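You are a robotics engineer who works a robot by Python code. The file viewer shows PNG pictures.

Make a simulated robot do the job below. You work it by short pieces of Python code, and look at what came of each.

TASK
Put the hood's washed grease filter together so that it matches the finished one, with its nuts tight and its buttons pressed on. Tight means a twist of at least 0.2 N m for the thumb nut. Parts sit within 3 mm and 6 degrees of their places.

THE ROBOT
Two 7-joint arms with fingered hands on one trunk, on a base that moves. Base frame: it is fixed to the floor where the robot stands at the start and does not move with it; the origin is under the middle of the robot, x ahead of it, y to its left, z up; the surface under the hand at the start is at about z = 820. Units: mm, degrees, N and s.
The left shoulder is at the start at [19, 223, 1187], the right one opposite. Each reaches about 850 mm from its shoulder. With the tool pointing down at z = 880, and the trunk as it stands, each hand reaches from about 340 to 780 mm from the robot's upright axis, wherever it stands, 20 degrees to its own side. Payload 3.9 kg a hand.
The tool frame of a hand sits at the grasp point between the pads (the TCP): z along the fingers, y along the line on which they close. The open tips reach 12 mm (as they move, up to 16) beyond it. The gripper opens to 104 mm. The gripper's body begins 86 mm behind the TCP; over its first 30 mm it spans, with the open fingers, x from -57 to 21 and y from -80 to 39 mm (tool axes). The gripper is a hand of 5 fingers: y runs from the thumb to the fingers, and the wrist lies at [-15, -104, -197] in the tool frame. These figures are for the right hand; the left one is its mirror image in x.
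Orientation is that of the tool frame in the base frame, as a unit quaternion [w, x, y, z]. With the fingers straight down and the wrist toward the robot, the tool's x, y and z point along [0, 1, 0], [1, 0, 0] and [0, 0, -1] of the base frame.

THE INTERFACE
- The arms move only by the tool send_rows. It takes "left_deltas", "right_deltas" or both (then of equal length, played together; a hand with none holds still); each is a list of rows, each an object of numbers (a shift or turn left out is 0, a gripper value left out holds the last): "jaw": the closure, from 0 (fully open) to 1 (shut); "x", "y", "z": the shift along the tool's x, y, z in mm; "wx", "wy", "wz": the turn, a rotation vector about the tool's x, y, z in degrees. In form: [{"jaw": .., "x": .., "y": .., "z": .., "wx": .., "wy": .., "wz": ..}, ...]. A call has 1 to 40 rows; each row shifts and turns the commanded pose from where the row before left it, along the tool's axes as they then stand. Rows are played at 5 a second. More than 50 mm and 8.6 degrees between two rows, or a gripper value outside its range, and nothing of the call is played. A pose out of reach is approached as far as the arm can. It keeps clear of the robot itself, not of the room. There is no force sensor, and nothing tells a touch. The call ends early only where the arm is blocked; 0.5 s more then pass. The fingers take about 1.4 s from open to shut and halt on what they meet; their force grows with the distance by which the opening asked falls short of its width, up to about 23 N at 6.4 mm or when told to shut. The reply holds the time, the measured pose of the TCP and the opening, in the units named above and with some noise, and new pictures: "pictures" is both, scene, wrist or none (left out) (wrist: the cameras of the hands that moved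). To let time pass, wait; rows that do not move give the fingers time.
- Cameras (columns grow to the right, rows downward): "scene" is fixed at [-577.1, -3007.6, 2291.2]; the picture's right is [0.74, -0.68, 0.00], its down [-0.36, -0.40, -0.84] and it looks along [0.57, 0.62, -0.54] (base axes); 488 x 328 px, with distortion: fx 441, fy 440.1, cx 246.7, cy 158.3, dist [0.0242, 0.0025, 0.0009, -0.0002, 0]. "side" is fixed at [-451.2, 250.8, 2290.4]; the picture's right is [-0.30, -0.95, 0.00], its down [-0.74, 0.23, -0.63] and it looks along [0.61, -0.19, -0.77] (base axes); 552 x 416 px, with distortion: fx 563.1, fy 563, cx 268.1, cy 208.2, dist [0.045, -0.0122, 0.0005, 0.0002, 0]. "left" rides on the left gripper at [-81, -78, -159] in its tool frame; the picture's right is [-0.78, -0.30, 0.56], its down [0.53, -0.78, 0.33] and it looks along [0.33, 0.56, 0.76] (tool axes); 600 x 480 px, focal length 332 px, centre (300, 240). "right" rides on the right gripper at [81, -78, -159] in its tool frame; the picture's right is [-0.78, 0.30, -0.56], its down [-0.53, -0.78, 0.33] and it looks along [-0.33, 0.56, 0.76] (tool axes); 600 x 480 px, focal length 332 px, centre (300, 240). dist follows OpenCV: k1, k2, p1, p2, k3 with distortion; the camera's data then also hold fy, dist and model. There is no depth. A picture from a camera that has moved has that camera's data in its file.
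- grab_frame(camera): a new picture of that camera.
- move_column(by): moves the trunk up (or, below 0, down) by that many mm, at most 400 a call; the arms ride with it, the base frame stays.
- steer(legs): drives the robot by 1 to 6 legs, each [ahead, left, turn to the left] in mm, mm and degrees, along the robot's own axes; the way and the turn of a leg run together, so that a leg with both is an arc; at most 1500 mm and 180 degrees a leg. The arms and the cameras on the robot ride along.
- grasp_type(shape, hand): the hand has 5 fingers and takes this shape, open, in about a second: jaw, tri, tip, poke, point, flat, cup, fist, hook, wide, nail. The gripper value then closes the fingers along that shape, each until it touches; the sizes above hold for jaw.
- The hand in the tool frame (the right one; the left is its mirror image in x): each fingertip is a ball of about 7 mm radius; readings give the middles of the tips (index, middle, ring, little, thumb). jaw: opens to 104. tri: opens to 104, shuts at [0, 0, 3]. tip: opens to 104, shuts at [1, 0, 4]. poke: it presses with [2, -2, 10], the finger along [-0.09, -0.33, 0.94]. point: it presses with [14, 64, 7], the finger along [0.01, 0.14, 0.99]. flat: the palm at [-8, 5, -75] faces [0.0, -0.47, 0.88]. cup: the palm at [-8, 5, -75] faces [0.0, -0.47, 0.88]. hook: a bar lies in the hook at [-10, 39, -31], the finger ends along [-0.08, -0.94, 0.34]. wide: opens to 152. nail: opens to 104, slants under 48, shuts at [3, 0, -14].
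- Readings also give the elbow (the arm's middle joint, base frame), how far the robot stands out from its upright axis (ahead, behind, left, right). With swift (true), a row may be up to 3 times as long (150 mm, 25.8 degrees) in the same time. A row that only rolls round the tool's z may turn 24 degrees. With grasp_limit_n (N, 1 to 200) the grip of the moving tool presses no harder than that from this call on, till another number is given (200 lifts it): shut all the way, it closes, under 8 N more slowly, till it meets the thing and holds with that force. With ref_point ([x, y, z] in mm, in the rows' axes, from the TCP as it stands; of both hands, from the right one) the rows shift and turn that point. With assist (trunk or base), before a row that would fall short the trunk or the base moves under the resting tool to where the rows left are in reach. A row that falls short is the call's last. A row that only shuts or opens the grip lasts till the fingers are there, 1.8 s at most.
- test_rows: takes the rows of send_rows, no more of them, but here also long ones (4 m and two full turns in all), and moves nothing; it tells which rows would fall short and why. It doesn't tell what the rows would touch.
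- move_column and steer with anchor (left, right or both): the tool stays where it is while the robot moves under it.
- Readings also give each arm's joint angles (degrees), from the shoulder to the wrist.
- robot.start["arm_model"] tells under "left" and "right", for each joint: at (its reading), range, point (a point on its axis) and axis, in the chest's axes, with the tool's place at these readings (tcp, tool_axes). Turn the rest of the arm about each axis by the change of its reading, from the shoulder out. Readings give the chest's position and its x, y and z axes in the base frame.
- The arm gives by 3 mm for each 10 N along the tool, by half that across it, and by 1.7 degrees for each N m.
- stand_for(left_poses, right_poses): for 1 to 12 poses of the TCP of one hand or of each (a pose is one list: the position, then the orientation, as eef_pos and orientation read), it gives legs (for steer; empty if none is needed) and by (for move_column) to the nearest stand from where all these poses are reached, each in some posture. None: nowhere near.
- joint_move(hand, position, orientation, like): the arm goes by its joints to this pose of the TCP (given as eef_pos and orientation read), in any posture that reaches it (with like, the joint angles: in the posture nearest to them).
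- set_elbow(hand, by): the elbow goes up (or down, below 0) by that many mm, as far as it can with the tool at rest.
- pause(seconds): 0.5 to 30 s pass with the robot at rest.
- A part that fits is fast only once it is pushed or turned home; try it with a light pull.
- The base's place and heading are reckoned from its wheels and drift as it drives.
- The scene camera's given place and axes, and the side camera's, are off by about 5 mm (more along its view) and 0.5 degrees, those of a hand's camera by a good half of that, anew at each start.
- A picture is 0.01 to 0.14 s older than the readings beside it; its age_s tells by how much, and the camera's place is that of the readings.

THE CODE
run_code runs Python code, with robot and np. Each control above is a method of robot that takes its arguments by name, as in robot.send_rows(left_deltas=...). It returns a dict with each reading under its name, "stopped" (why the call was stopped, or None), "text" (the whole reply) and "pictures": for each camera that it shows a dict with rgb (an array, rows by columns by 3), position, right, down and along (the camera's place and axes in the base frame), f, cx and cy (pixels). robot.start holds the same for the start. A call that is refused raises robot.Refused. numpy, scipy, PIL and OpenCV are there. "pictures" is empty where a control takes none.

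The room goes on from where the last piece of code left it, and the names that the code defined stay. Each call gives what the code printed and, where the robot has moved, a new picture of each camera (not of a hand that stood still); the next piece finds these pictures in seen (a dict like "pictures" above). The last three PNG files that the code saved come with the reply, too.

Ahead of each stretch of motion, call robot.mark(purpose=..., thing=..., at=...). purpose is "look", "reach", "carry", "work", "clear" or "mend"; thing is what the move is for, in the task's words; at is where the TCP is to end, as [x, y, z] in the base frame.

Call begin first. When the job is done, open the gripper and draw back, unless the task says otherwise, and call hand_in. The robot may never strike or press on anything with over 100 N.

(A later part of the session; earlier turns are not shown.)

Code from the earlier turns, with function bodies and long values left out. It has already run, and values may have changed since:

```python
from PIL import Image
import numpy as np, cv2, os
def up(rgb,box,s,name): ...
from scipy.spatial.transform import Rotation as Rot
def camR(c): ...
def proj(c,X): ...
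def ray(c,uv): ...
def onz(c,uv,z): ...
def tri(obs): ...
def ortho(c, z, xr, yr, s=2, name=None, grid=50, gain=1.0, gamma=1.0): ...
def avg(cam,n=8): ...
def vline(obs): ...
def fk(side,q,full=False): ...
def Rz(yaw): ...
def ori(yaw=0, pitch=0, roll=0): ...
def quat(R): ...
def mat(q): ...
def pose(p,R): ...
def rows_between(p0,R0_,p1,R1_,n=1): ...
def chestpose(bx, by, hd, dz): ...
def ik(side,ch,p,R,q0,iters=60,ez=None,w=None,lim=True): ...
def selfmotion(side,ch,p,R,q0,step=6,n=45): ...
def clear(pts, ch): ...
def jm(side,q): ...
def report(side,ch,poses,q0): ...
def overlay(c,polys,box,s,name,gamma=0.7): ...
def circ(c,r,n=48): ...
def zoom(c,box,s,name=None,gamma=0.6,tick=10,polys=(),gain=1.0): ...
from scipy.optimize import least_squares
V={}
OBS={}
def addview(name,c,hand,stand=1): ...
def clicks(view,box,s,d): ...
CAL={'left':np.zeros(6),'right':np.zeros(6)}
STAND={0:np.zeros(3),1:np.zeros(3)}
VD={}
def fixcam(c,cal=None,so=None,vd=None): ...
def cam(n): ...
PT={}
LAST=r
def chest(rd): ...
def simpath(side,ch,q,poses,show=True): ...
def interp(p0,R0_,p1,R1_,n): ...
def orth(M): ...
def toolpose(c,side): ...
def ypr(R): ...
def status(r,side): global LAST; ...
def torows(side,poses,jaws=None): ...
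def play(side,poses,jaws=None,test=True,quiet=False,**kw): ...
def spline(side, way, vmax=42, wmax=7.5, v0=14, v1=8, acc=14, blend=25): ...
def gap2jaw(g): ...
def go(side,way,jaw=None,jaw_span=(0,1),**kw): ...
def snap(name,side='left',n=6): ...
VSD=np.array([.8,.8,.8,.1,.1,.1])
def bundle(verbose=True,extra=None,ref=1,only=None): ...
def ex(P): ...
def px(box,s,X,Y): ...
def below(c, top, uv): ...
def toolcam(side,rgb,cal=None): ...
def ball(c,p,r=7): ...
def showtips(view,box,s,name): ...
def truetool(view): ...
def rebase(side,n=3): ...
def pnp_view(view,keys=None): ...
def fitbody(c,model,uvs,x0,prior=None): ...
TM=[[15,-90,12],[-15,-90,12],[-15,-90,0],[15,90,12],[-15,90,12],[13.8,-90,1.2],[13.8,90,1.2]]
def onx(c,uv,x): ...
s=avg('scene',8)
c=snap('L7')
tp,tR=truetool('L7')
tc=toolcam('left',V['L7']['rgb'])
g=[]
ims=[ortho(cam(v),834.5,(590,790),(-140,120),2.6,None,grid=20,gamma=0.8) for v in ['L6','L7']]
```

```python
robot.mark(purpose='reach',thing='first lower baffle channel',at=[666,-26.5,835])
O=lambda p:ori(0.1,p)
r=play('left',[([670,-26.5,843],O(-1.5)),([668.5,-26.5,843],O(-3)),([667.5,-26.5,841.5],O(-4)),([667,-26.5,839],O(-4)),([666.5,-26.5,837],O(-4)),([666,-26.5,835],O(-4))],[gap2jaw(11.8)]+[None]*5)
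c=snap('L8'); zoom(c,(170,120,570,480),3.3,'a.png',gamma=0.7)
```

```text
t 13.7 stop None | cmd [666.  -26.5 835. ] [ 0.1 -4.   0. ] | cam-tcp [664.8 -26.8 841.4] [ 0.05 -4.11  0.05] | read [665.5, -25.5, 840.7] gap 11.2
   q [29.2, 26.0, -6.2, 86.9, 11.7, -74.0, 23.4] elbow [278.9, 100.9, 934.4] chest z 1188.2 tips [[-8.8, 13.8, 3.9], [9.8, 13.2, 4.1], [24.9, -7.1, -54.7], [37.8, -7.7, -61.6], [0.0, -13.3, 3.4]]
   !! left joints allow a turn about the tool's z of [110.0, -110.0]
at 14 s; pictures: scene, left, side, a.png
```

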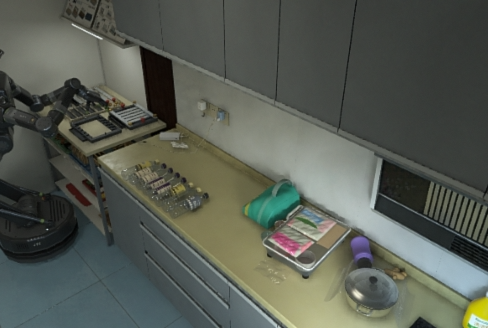

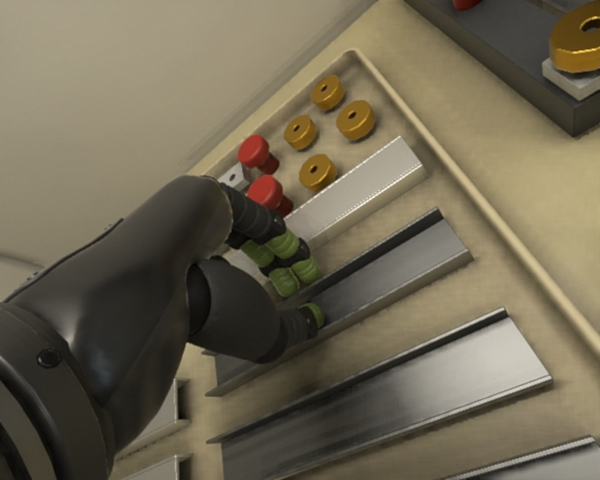

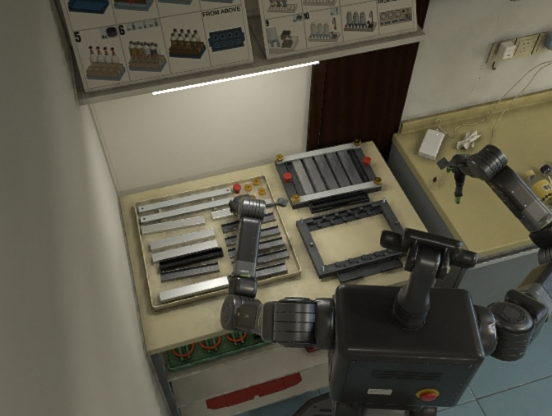

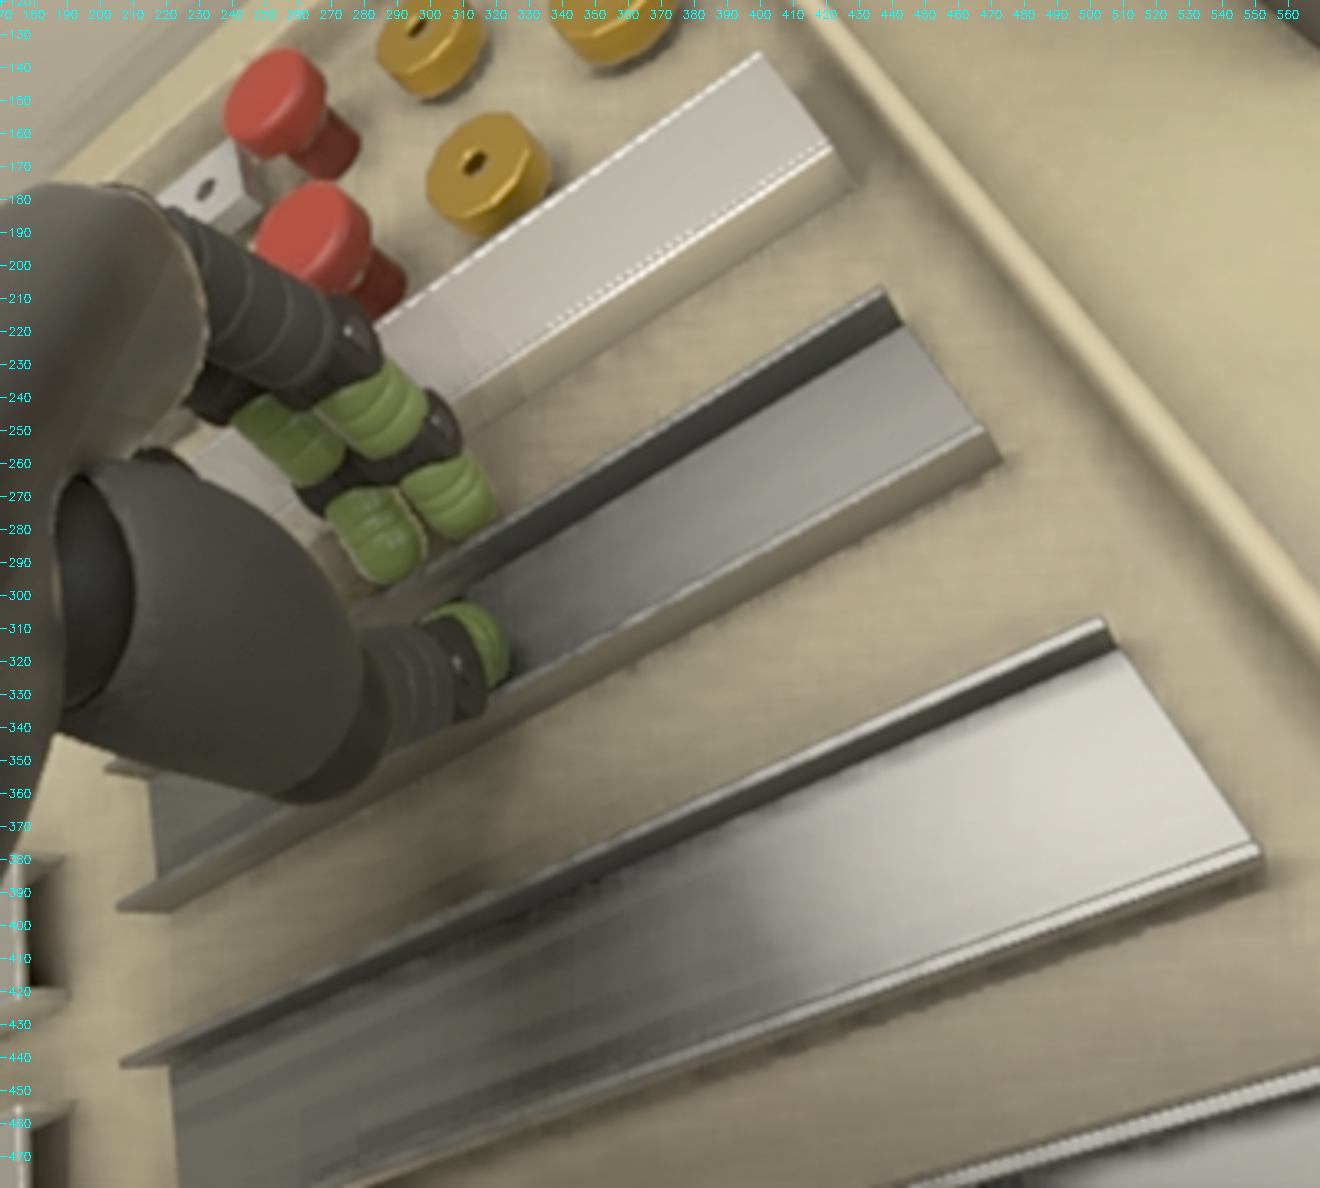

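```python
robot.mark(purpose='reach',thing='first lower baffle channel',at=[666,-26.5,841.3])
r=play('left',[([666,-26.5,839],O(-4)),([666,-26.5,841.3],O(-4)),([666,-26.5,841.3],O(-4))],[None,None,1.0],grasp_limit_n=15)
c=snap('L9'); zoom(c,(170,120,570,480),3.3,'a.png',gamma=0.7)
```

```text
t 15.5 stop None | cmd [666.  -26.5 841.3] [ 0.1 -4.   0. ] | cam-tcp [664.9 -25.9 842.3] [ 0.   -3.87  0.2 ] | read [666.1, -27.3, 841.8] gap 0.1
   q [29.2, 26.0, -6.3, 87.3, 11.6, -74.5, 23.5] elbow [278.9, 100.9, 934.4] chest z 1187.6 tips [[-8.7, 3.5, 4.6], [8.8, 3.8, 4.4], [24.3, -7.2, -57.4], [36.3, -7.8, -62.9], [-0.5, -8.3, 3.6]]
   !! left joints allow a turn about the tool's z of [110.0, -110.0]
at 16 s; pictures: scene, left, side, a.png
```

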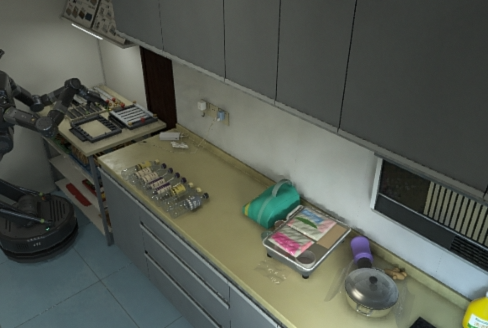

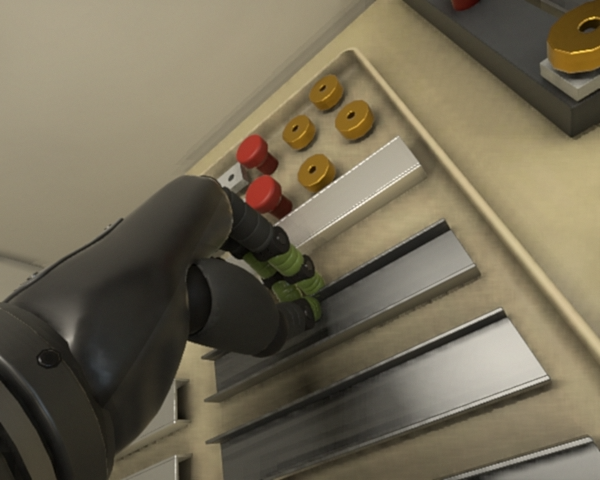

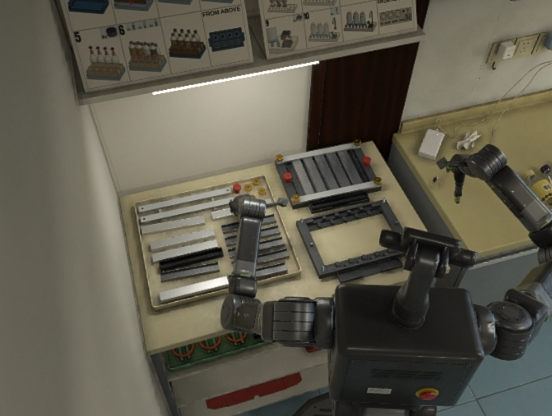

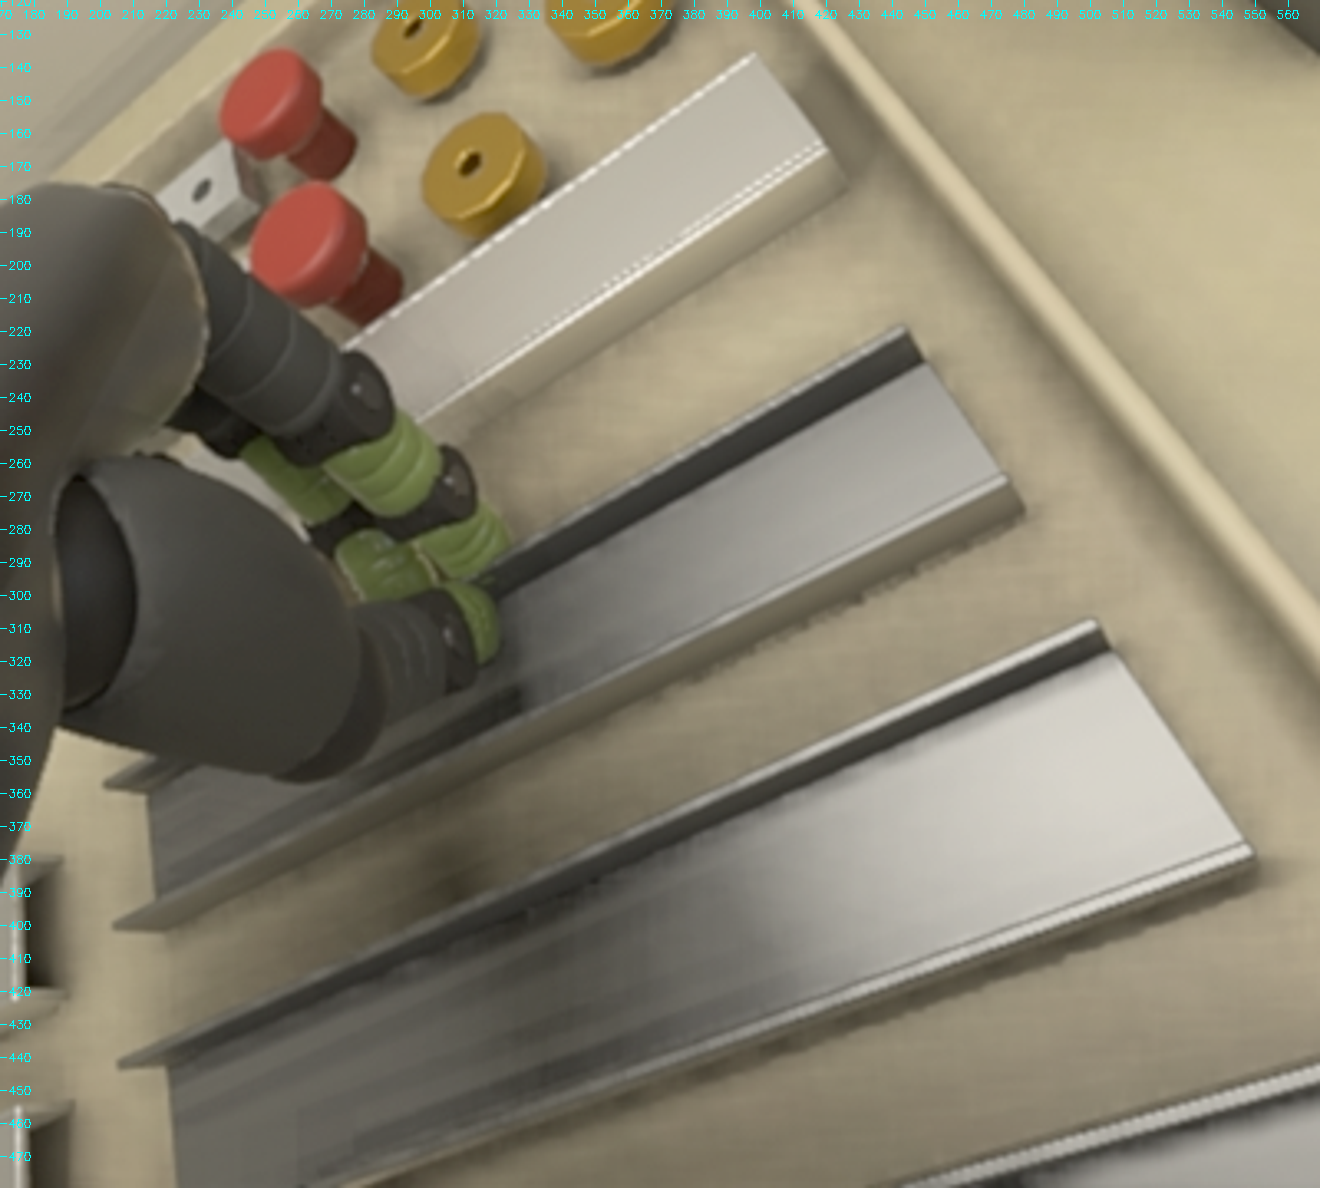

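```python
tc=toolcam('left',V['L9']['rgb']); b=((170,120),3.3)
def fit_in_tool(tc,model,uvs,x0=(0,-15,12,0,0,0),prior=None):
    # body axes: a = across (tool y), l = length (tool x), h = up (-tool z)
    M=np.array(model,float)@np.array([[0,1,0],[1,0,0],[0,0,-1.]])
    def pts(x): return M@Rot.from_rotvec(np.radians(x[3:])).as_matrix().T+x[:3]
    f=lambda x:np.r_[(proj(tc,pts(x))-uvs).ravel()/0.4,((x-x0)/prior if prior is not None else [])]
    s=least_squares(f,np.array(x0,float)); return s.x,(s.fun[:2*len(model)]*.4).round(1)
x,e=fit_in_tool(tc,TM,[px(*b,903,324),px(*b,1005,477),px(*b,1027,510),px(*b,102,783),px(*b,111,926),px(*b,922,360),px(*b,147,791)]); print(x.round(2),e)
robot.mark(purpose='carry',thing='first lower baffle channel',at=[650,-40,900])
r=go('left',[([664,-26.5,868],O(-4)),([650,-40,900],O(-4))],v0=6,acc=8)
c=snap('L10'); zoom(c,(170,120,570,480),3.3,'a.png',gamma=0.7)
```

```text
[  1.4  -12.31  17.95   6.34   0.06   1.5 ] [-0.4 -0.1  0.6  0.5 -0.8 -0.4  1.1 -1.2 -0.3  0.7  0.6 -0.  -0.7  0.5]
t 17.1 stop None | cmd [650. -40. 900.] [ 0.1 -4.   0. ] | cam-tcp [650.6 -40.2 899.7] [ 0.   -3.92  0.19] | read [649.6, -39.8, 900.0] gap 0.1
   q [32.3, 26.3, -6.4, 95.4, 12.0, -85.3, 24.4] elbow [292.7, 96.2, 944.3] chest z 1187.6 tips [[-8.9, 1.1, 4.5], [8.8, 3.8, 4.4], [25.6, -4.6, -65.5], [37.5, -4.6, -70.1], [1.1, -9.2, 3.4]]
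   !! left joints allow a turn about the tool's z of [130.0, -130.0]
at 17 s; pictures: scene, left, side, a.png
```

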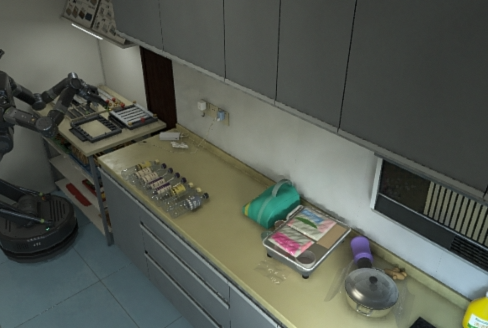

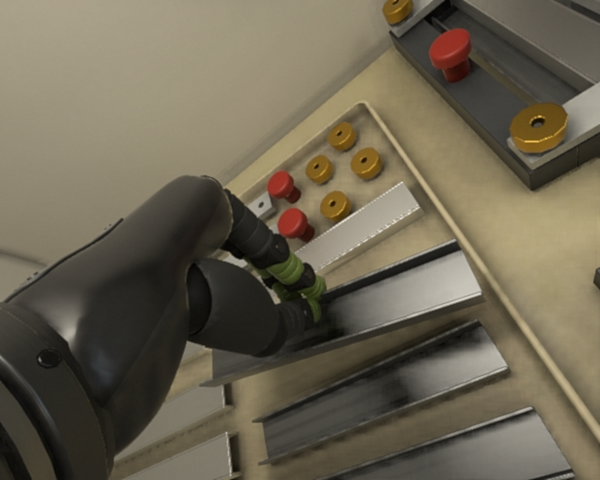

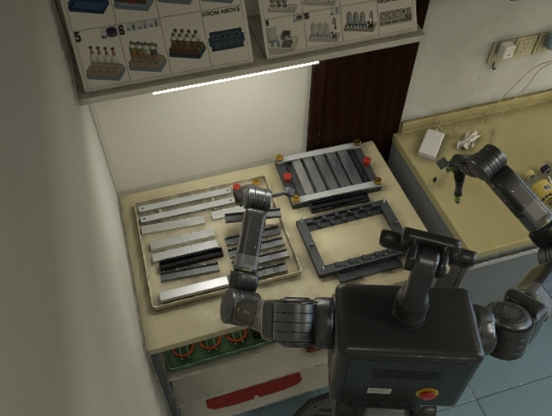

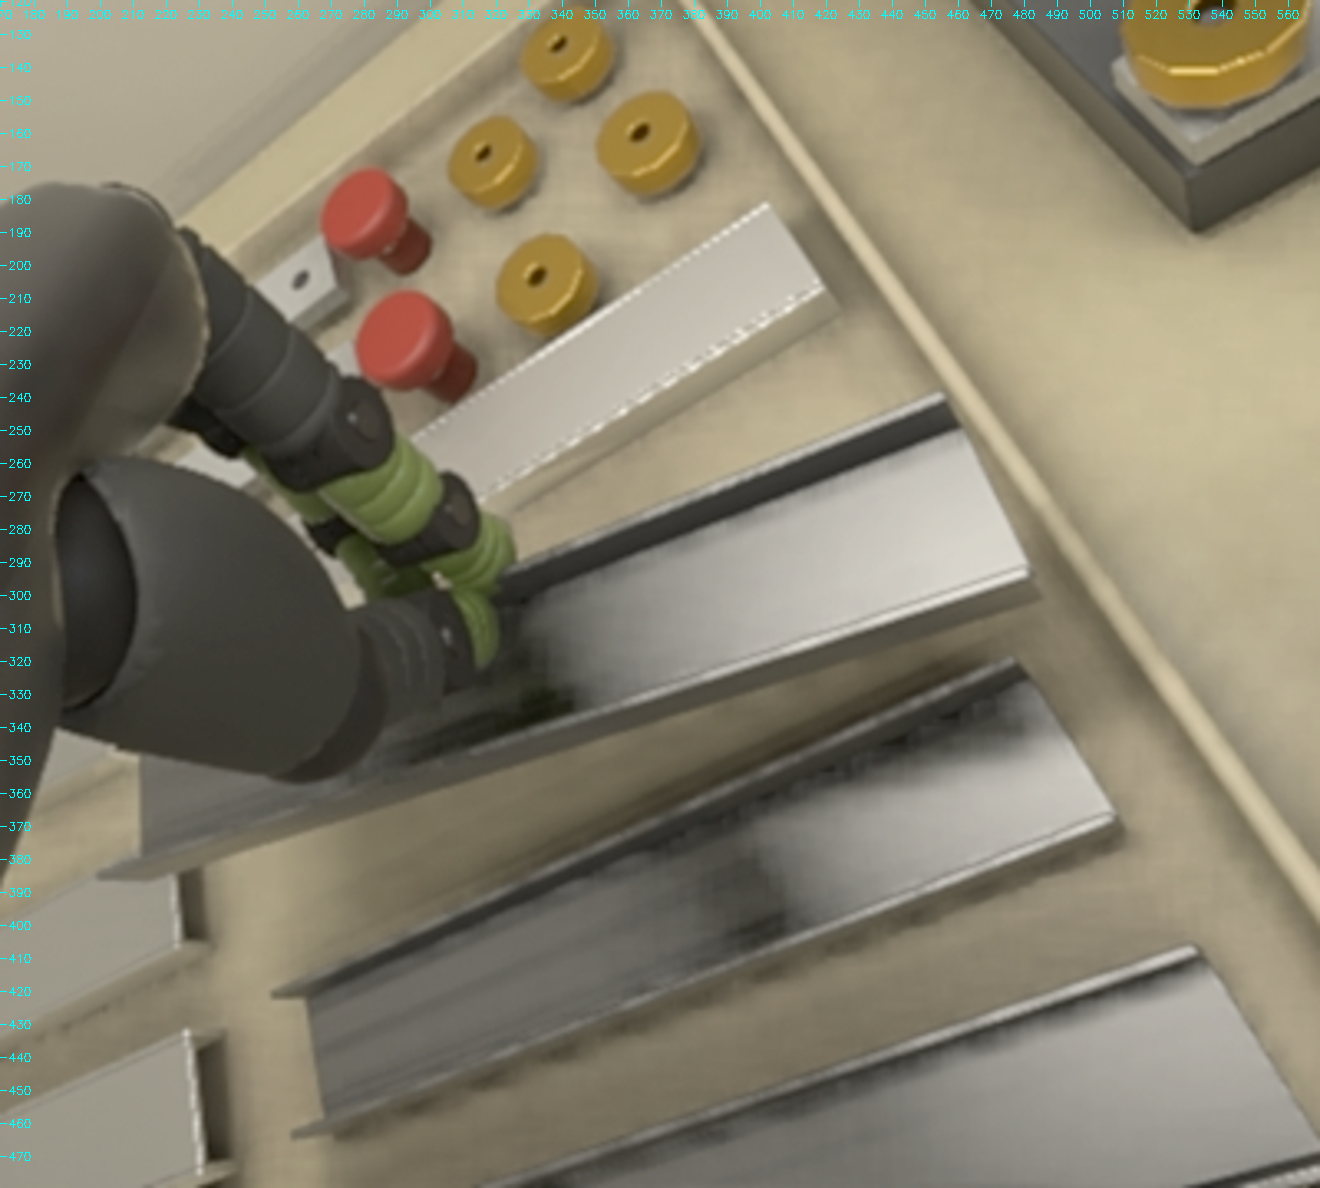

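```python
src_cal_sd=np.array([2.5,2.5,6,.3,.3,.3])
def bundle(verbose=True,extra=None,ref=1,only=None,quiet=False):
    names=sorted({k for v,k in OBS}); names=[k for k in names if sum(1 for v,kk in OBS if kk==k)>=2]
    views=sorted({v for v,k in OBS if k in names}); stands=[s for s in STAND if s!=ref]
    X0=[PT[k] if k in PT else tri([(cam(v),OBS[(v,kk)]) for v,kk in OBS if kk==k])[0] for k in names]
    x0=np.r_[CAL['left'],CAL['right'],np.ravel([STAND[s] for s in stands]),np.ravel([VD.get(v,np.zeros(6)) for v in views]),np.ravel(X0)]
    idx={v:[(names.index(k),OBS[(vv,k)]) for vv,k in OBS if vv==v and k in names] for v in views}
    o1=12+3*len(stands); o2=o1+6*len(views)
    def un(x):
        so={s:x[12+3*i:15+3*i] for i,s in enumerate(stands)}; so[ref]=np.zeros(3)
        return {'left':x[:6],'right':x[6:12]},so,x[o1:o2].reshape(-1,6),x[o2:].reshape(-1,3)
    def res(x,sep=False):
        cal,so,vd,X=un(x); out=[]
        for i,v in enumerate(views):
            c=fixcam(V[v],cal[V[v]['hand']],so[V[v]['stand']],vd[i])
            out.append((proj(c,X[[a for a,b in idx[v]]])-np.array([b for a,b in idx[v]])).ravel()/0.4)
        if sep: return out
        out+=[x[:12]/np.tile(src_cal_sd,2),x[12:o1]/np.tile([4,4,.5],len(stands)),(vd/VSD).ravel()]
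        if extra: out.append(extra(dict(zip(names,X))))
        return np.concatenate(out)
    s=least_squares(res,x0,loss='soft_l1',f_scale=2,x_scale='jac')
    cal,so,vd,X=un(s.x); CAL.update(cal); STAND.update(so); VD.update(dict(zip(views,vd))); PT.update(dict(zip(names,X)))
    sd=np.sqrt(np.diag(np.linalg.pinv(s.jac.T@s.jac)))
    print('cal',{k:v.round(2) for k,v in cal.items()},'sd',sd[:12].round(2),'stand',{k:v.round(2) for k,v in so.items()})
    for v,r_ in zip(views,res(s.x,True)):
        r_=r_.reshape(-1,2)*0.4; bad=[(names[a],rr.round(1).tolist()) for (a,b),rr in zip(idx[v],r_) if np.abs(rr).max()>1.0]
        if bad or not quiet: print(v,'rms %.2f'%np.sqrt((r_**2).mean()),VD[v].round(2),bad)
    if verbose:
        for k,x,d in zip(names,X,sd[o2:].reshape(-1,3)):
            if only is None or k in only: print(k,x.round(1),d.round(1))
clicks('L10',(170,120),3.3,dict(n1=(537,274),n2=(484,152),n3=(640,131),n4=(557,44),hF=(300,279),t4RF=(1012,657),t4RN=(1114,815),t4LF=(270,993),t4LN=(291,1136),t3RF=(1195,945),fcNL=(1199,233)))
del OBS[('L5','c1RN')]
def ex2(P):
    z=np.mean([P[k][2] for k in ['t4RF','t4LF','t4LN','t4RN','t5RF','t5LF','t5LN','t3RF']])
    return np.r_[ex(P),(z-840.3)/1.0]
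bundle(extra=ex2,only=['t4RF','t4LF','t4LN','t4RN','cFL','jL','jR','lt1','lt2','lt3','lt5','ut1','ut4','sFL','pegL','fcNL','n1'])
b=((170,120),3.3)
tc=toolcam('left',V['L9']['rgb'])
x,e=fit_in_tool(tc,TM,[px(*b,903,324),px(*b,1005,477),px(*b,1027,510),px(*b,102,783),px(*b,111,926),px(*b,922,360),px(*b,147,791)]); print('L9',x.round(2),e)
tc=toolcam('left',V['L10']['rgb'])
x,e=fit_in_tool(tc,[TM[i] for i in (0,1,2,4,5)]+[[-15,90,0]],[px(*b,941,393),px(*b,1028,571),px(*b,1042,594),px(*b,97,875),px(*b,960,426),px(*b,146,880)]); print('L10',x.round(2),e)
showtips('L2',(230,190,360,380),6,'a.png')
```

```text
cal {'left': array([ 0.43,  0.25, -6.48,  0.35, -0.29,  0.08]), 'right': array([ 1.49, -0.83, -6.58,  0.15,  0.1 , -0.  ])} sd [1.74 1.81 1.66 0.16 0.16 0.18 2.01 1.94 2.01 0.21 0.2  0.18] stand {0: array([-1.1 , -0.4 ,  0.17]), 1: array([0., 0., 0.])}
L0 rms 0.17 [ 0.08  0.29 -0.19  0.04 -0.03 -0.01] []
L1 rms 0.36 [ 0.11  0.26  0.26  0.05 -0.12  0.01] [('t5RN', [-1.1, -0.3]), ('t4RN', [-1.1, 0.5])]
L10 rms 0.31 [ 0.2   0.07 -0.66 -0.02  0.01  0.06] []
L2 rms 0.25 [-0.13  0.16  0.34  0.02  0.04 -0.  ] []
L3 rms 0.38 [ 0.54  0.08  0.62  0.    0.03 -0.01] [('t4RN', [-0.4, -1.7])]
L5 rms 0.11 [ 0.27 -0.31 -0.29 -0.05 -0.02 -0.  ] []
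L6 rms 0.06 [-0.93 -0.2   0.43 -0.01  0.06  0.03] []
L7 rms 0.19 [-0.19 -0.34 -0.62 -0.   -0.02 -0.06] []
R0 rms 0.28 [ 0.15 -0.24  0.14  0.01 -0.01 -0.02] []
R1 rms 0.30 [-0.01  0.15 -0.25  0.01  0.02  0.02] []
cFL [ 607.9 -176.1  849.1] [2.3 2.  2.2]
fcNL [ 675.2 -187.3  822.7] [2.2 2.  1.6]
jL [ 607.  -202.7  849. ] [2.3 2.  2.2]
jR [ 606.8 -466.   849.2] [2.6 2.2 2.1]
lt1 [ 579.5 -246.2  838.6] [2.3 1.9 2.2]
lt2 [ 579.9 -289.7  838.6] [2.3 2.  2.2]
lt3 [ 579.7 -333.7  838.6] [2.4 2.  2.2]
lt5 [ 580.  -421.1  838.7] [2.5 2.2 2.2]
n1 [751.5 -65.3 841.4] [2.3 2.1 1.3]
pegL [ 499.1 -189.4  860.6] [2.1 1.9 2.9]
sFL [ 596.4 -188.9  871. ] [2.3 1.9 3. ]
t4LF [616.3  65.3 840.4] [2.1 2.  1.1]
t4LN [587.5  66.5 839.5] [2.1 2.  1.1]
t4RF [ 613.2 -114.6  840.1] [2.1 1.9 1.2]
t4RN [ 584.5 -114.3  838.4] [2.  1.9 1.3]
ut1 [ 596.8 -268.3  846.8] [2.3 2.  2.2]
ut4 [ 596.6 -399.8  846.6] [2.5 2.1 2.2]
L9 [  1.06 -14.99  12.37   6.35   0.1    1.49] [-0.4 -0.1  0.6  0.5 -0.8 -0.4  1.1 -1.2 -0.3  0.7  0.6 -0.  -0.7  0.5]
L10 [  3.06 -14.74  15.09   4.97   1.44   8.53] [ 0.3 -0.4  0.1 -0.1 -0.3  0.4  0.8 -0.  -0.2  0.  -0.7  0.1]
at 17 s; pictures: a.png
```

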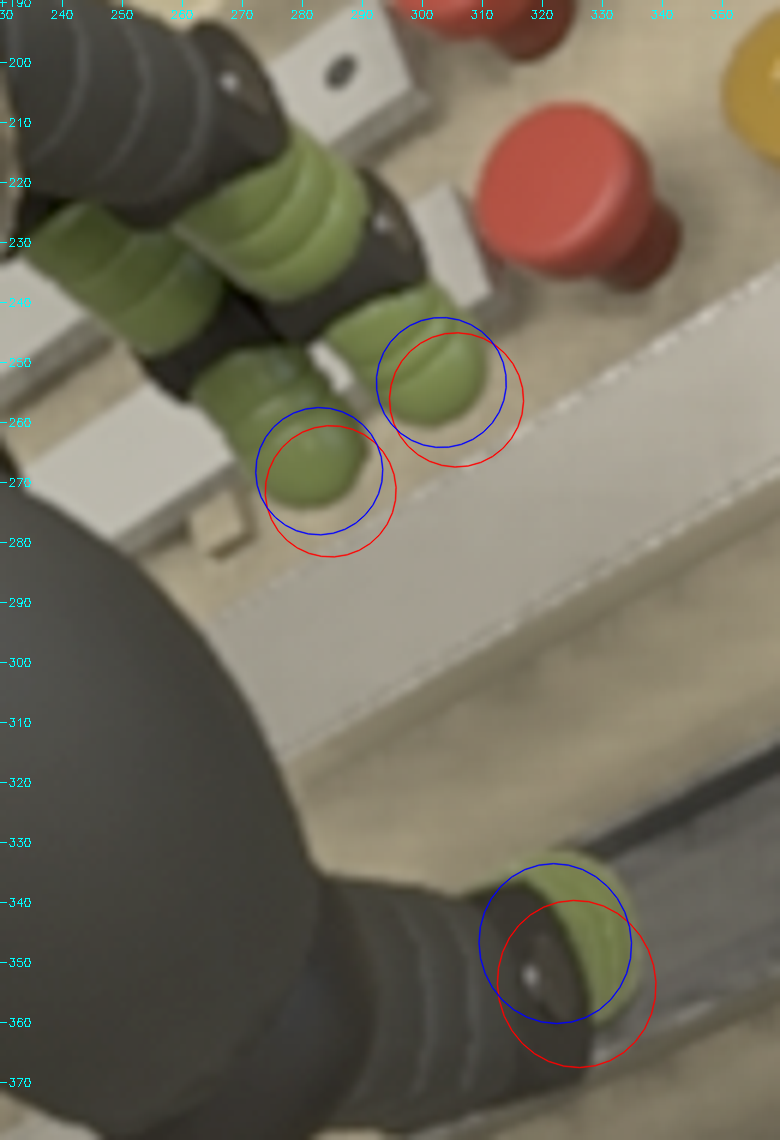

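```python
def chan_edges(x,L=180,W=30,H=12,t=1.2,up=True):
    # edges of a channel in the tool frame from the fit x
    R=Rot.from_rotvec(np.radians(x[3:])).as_matrix(); B=np.array([[0,1,0],[1,0,0],[0,0,-1.]])
    sec=[(-W/2,H),(-W/2,0),(W/2,0),(W/2,H),(W/2-t,H),(W/2-t,t),(-W/2+t,t),(-W/2+t,H),(-W/2,H)]
    if not up: sec=[(a,H-h) for a,h in sec]
    f=lambda P_:np.array(P_,float)@B@R.T+x[:3]
    return [f([[a,l,h] for a,h in sec]) for l in (-L/2,L/2)]+[f([[a,-L/2,h],[a,L/2,h]]) for a,h in sec[:4]]
tc=toolcam('left',V['L10']['rgb'])
a=zoom(tc,(410,225,500,315),7,None); b_=zoom(tc,(185,325,275,415),7,None)
E=[(e_,(255,0,0)) for e_ in chan_edges(x)]
a2=zoom(tc,(410,225,500,315),7,None,polys=E); b2=zoom(tc,(185,325,275,415),7,None,polys=E)
Image.fromarray(np.vstack([np.hstack([b_,a]),np.hstack([b2,a2])])).save('a.png')
```

```text
at 17 s; pictures: a.png
```

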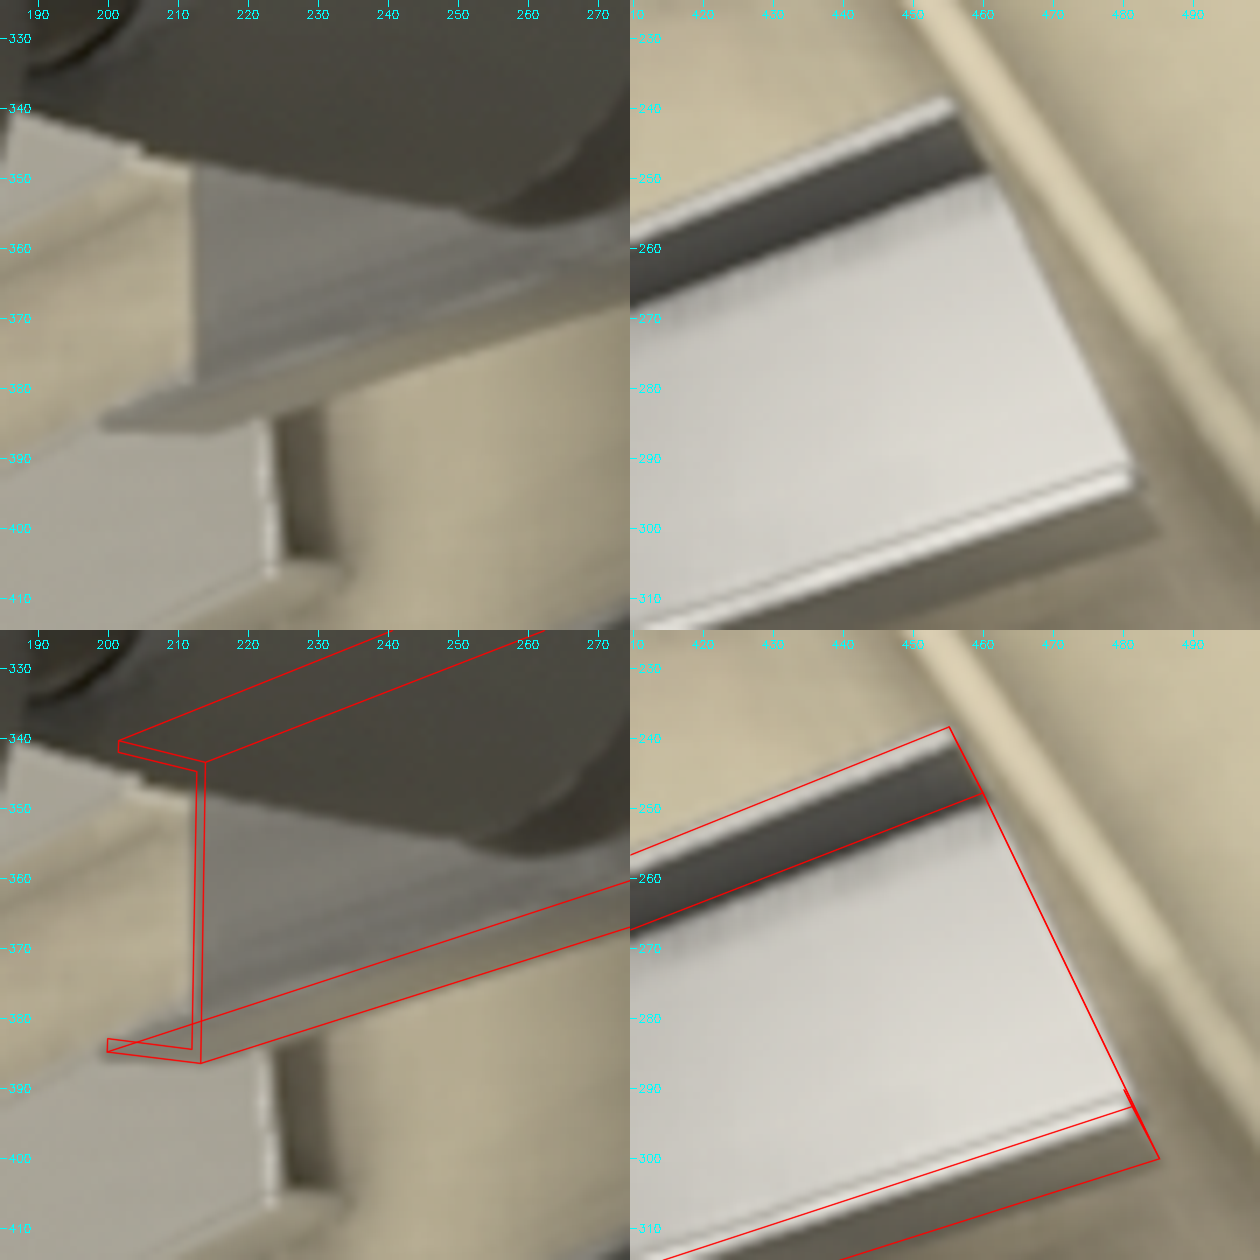

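```python
def chan_pts(W=30,H=12.5,t=2,L=180):
    return dict(RFo=[W/2,-L/2,H],RFi=[W/2-t,-L/2,H],RFf=[W/2-t,-L/2,t],RNi=[-W/2+t,-L/2,H],RNo=[-W/2,-L/2,H],RNb=[-W/2,-L/2,0],RFb=[W/2,-L/2,0],RNf=[-W/2+t,-L/2,t],
                LFo=[W/2,L/2,H],LFi=[W/2-t,L/2,H],LFf=[W/2-t,L/2,t],LNi=[-W/2+t,L/2,H],LNo=[-W/2,L/2,H],LNb=[-W/2,L/2,0],LFb=[W/2,L/2,0],LNf=[-W/2+t,L/2,t])
bR=((410,225),7); bL=((185,325),7)
ob=dict(RFo=px(*bR,950-630,95),RFi=px(*bR,957-630,112),RFf=px(*bR,992-630,172),RNi=px(*bR,1128-630,463),RNo=px(*bR,1139-630,487),RNb=px(*bR,1166-630,531),LNo=px(*bL,98,430),LNb=px(*bL,210,434))
B=np.array([[0,1,0],[1,0,0],[0,0,-1.]])
def f(x):
    M=chan_pts(*x[6:9]); R=Rot.from_rotvec(np.radians(x[3:6])).as_matrix(); T=lambda P_:np.array(P_,float)@B@R.T+x[:3]
    e=(proj(tc,T([M[k] for k in ob]))-np.array(list(ob.values()))).ravel()
    a,b_=proj(tc,T([M['LFf'],M['LNf']])); d=(b_-a)/np.linalg.norm(b_-a); n=np.array([-d[1],d[0]])
    return np.r_[e,[(px(*bL,191,175)-a)@n,(px(*bL,193,370)-a)@n]]
s=least_squares(f,np.r_[x,30,12,2]); print(s.x.round(2),s.fun.round(1)); print(np.sqrt(np.diag(np.linalg.inv(s.jac.T@s.jac))).round(2)*.4)
for a,b_ in [('t4RF','t4LF'),('t4RN','t4LN'),('t5RF','t5LF'),('t5RN','t5LN'),('t3RF','t3LF'),('c1RF','c1LF')]: print(np.linalg.norm(PT[a]-PT[b_]).round(1))
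```

```text
[  2.83 -15.39  14.05   1.14   0.59   8.73  29.36  13.98   1.51] [ 0.  -0.2  0.3  0.  -0.  -0.  -0.1  0.1 -0.1 -0.2 -0.1  0.2  0.1  0.1
 -0.2 -0.1 -0.2  0.3]
[0.116 0.42  1.096 0.728 0.6   0.148 0.424 0.444 0.16 ]
180.0
180.9
179.6
180.2
180.4
205.6
at 17 s; pictures: none, as the robot has not moved
```

```python
def ex2(P):
    z=np.mean([P[k][2] for k in ['t4RF','t4LF','t4LN','t4RN','t5RF','t5LF','t5LN','t3RF']])
    return np.r_[ex(P),(z-842.0)/1.0]
bundle(extra=ex2,only=['t4RF','t4LF','t4LN','t4RN','cFL','jL','jR','lt1','lt2','lt3','lt5','ut1','ut4','sFL','pegL','fcNL','n1'],quiet=True)
TP=chan_pts(29.6,14,1.5)
tc=toolcam('left',V['L10']['rgb'])
xin,e=fit_in_tool(tc,[TP[k] for k in ob],list(ob.values())); print(xin.round(2),e)
def tool_for(xin,pw,yaw,pitch=0,roll=0):
    R=ori(yaw,pitch,roll)@Rot.from_rotvec(np.radians(xin[3:])).as_matrix().T
    return np.array(pw,float)-R@xin[:3],R
p1,R1_=tool_for(xin,[498,-224.3,866],-90); print(p1,ypr(R1_))
def preview(side,way,every=2,**kw):
    ps=spline(side,way,**kw); out=simpath(side,chest(LAST),np.array(LAST[side+'_joint angles']),ps)
    for i,((p,R),(qq,err,pts)) in enumerate(zip(ps,out)):
        if i%every==0 or i==len(ps)-1: print(p.round(),ypr(R)[0].round(),qq.round(),round(err,1),pts[3].round())
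way=[([600,-120,915],ori(-35,-3)),(p1+[0,0,35],R1_),(p1,R1_)]
preview('left',way)
```

```text
cal {'left': array([-0.06,  0.12, -7.9 ,  0.34, -0.28,  0.07]), 'right': array([ 1.93, -0.84, -7.88,  0.15,  0.08, -0.01])} sd [1.74 1.82 1.68 0.16 0.16 0.18 2.06 1.94 2.03 0.21 0.2  0.18] stand {0: array([-1.07, -0.51,  0.17]), 1: array([0., 0., 0.])}
L1 rms 0.36 [ 0.17  0.27  0.32  0.04 -0.13  0.01] [('t5RN', [-1.1, -0.3]), ('t4RN', [-1.1, 0.5])]
L3 rms 0.38 [ 0.53  0.08  0.58  0.    0.03 -0.01] [('t4RN', [-0.4, -1.7])]
cFL [ 607.3 -176.2  850.7] [2.3 2.  2.2]
fcNL [ 674.6 -187.3  824.2] [2.2 2.1 1.6]
jL [ 606.4 -202.7  850.6] [2.3 2.  2.2]
jR [ 606.1 -465.9  850.8] [2.6 2.3 2.1]
lt1 [ 579.  -246.2  840.2] [2.3 2.  2.2]
lt2 [ 579.3 -289.8  840.2] [2.3 2.  2.2]
lt3 [ 579.1 -333.7  840.2] [2.4 2.1 2.2]
lt5 [ 579.4 -421.   840.3] [2.5 2.2 2.2]
n1 [750.8 -65.5 843. ] [2.3 2.1 1.3]
pegL [ 498.6 -189.5  862.2] [2.1 1.9 2.9]
sFL [ 595.8 -189.   872.5] [2.3 1.9 3. ]
t4LF [615.7  65.1 841.9] [2.1 2.  1.1]
t4LN [587.   66.3 841. ] [2.1 2.  1.1]
t4RF [ 612.7 -114.7  841.7] [2.1 1.9 1.2]
t4RN [ 583.9 -114.4  840. ] [2.  1.9 1.3]
ut1 [ 596.3 -268.3  848.3] [2.3 2.  2.2]
ut4 [ 596.  -399.8  848.2] [2.5 2.1 2.2]
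[  2.73 -15.67  13.26   1.27   0.91   8.67] [ 0.  -0.2  0.3 -0.  -0.2 -0.   0.   0.1 -0.1 -0.2 -0.1  0.3  0.2  0.1
 -0.1 -0.1]
[ 497.85649189 -239.88593599  879.627699  ] [-81.3217524   -1.19350593  -1.0024877 ]
[646. -46. 901.] -2.0 [ 32.  26.  -7.  96.  14. -85.  23.] 0.0 [294.  96. 943.]
[629. -74. 906.] -15.0 [ 32.  27.  -8.  98.  22. -84.  15.] 0.0 [293. 101. 944.]
[ 608. -108.  913.] -30.0 [ 33.  28.  -9. 100.  32. -84.   5.] 0.0 [297. 102. 947.]
[ 579. -145.  915.] -44.0 [ 34.  27. -12. 101.  40. -85.  -5.] 0.0 [300.  98. 949.]
[ 546. -183.  915.] -59.0 [ 35.  26. -16. 101.  48. -87. -14.] 0.0 [305.  87. 950.]
[ 514. -221.  915.] -74.0 [ 38.  23. -20.  99.  54. -89. -22.] 0.0 [313.  69. 953.]
[ 498. -240.  888.] -81.0 [ 37.  22. -23.  97.  56. -87. -29.] 0.0 [307.  61. 945.]
[ 498. -240.  880.] -81.0 [ 36.  22. -23.  96.  56. -86. -29.] 0.0 [304.  61. 943.]
at 17 s; pictures: none, as the robot has not moved
```

```python
robot.mark(purpose='carry',thing='first lower baffle channel',at=list(map(float,p1)))
r=go('left',way)
c=snap('L11'); zoom(c,(0,0,600,480),2.3,'a.png',gamma=0.6,tick=50)
```

```text
t 20.4 stop None | cmd [ 497.9 -239.9  879.6] [-81.3  -1.2  -1. ] | cam-tcp [ 495.1 -240.1  878.5] [-81.47  -1.    -0.86] | read [496.2, -241.3, 877.2] gap 0.1
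   q [35.8, 22.2, -23.4, 97.0, 56.3, -86.1, -28.9] elbow [304.7, 63.3, 943.9] chest z 1187.0 tips [[-9.9, 1.8, 4.2], [8.8, 5.3, 3.6], [24.9, -3.8, -66.2], [37.5, -4.6, -70.1], [-0.4, -8.5, 1.7]]
   !! left joints allow a turn about the tool's z of [150.0, -110.0]
at 20 s; pictures: scene, left, side, a.png
```

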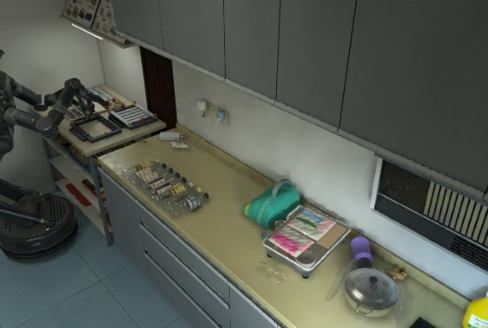

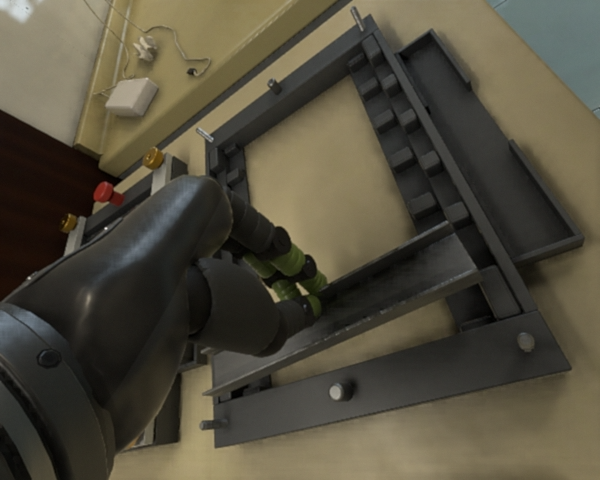

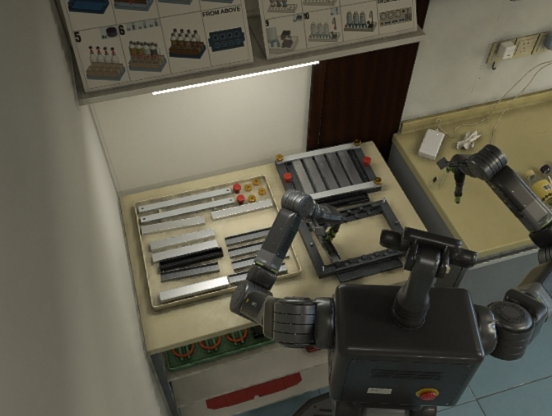

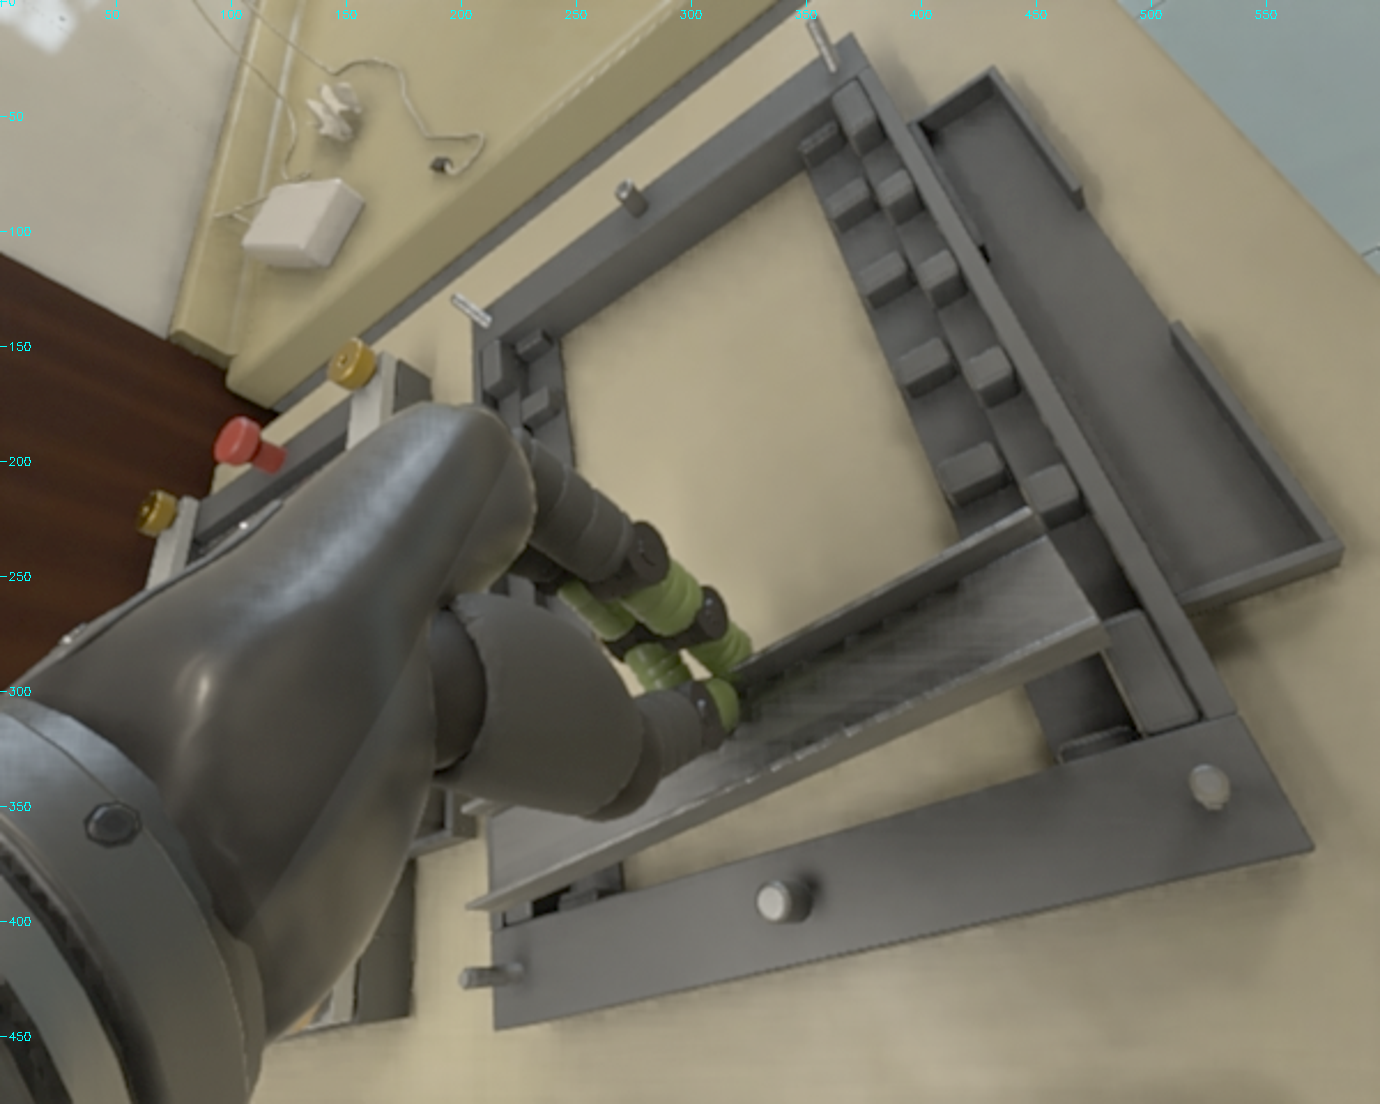

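```python
a=avg('left',6); print(np.abs(a['rgb'].astype(float)-V['L11']['rgb']).mean(), np.abs(a['rgb'].astype(float)-V['L11']['rgb'])[200:400,200:500].max(), a['position']-V['L11']['position'])
c=cam('L11')
zoom(c,(330,0,600,230),5,'a.png',gamma=0.5)
zoom(c,(380,190,600,400),6,'b.png',gamma=0.5)
im1=zoom(c,(180,330,360,460),6,None,gamma=0.5); im2=zoom(c,(130,70,310,200),6,None,gamma=0.5)
Image.fromarray(np.vstack([im2,im1])).save('c.png')
```

```text
2.3172175925925926 6.0 [0. 0. 0.]
at 20 s; pictures: a.png, b.png, c.png
```

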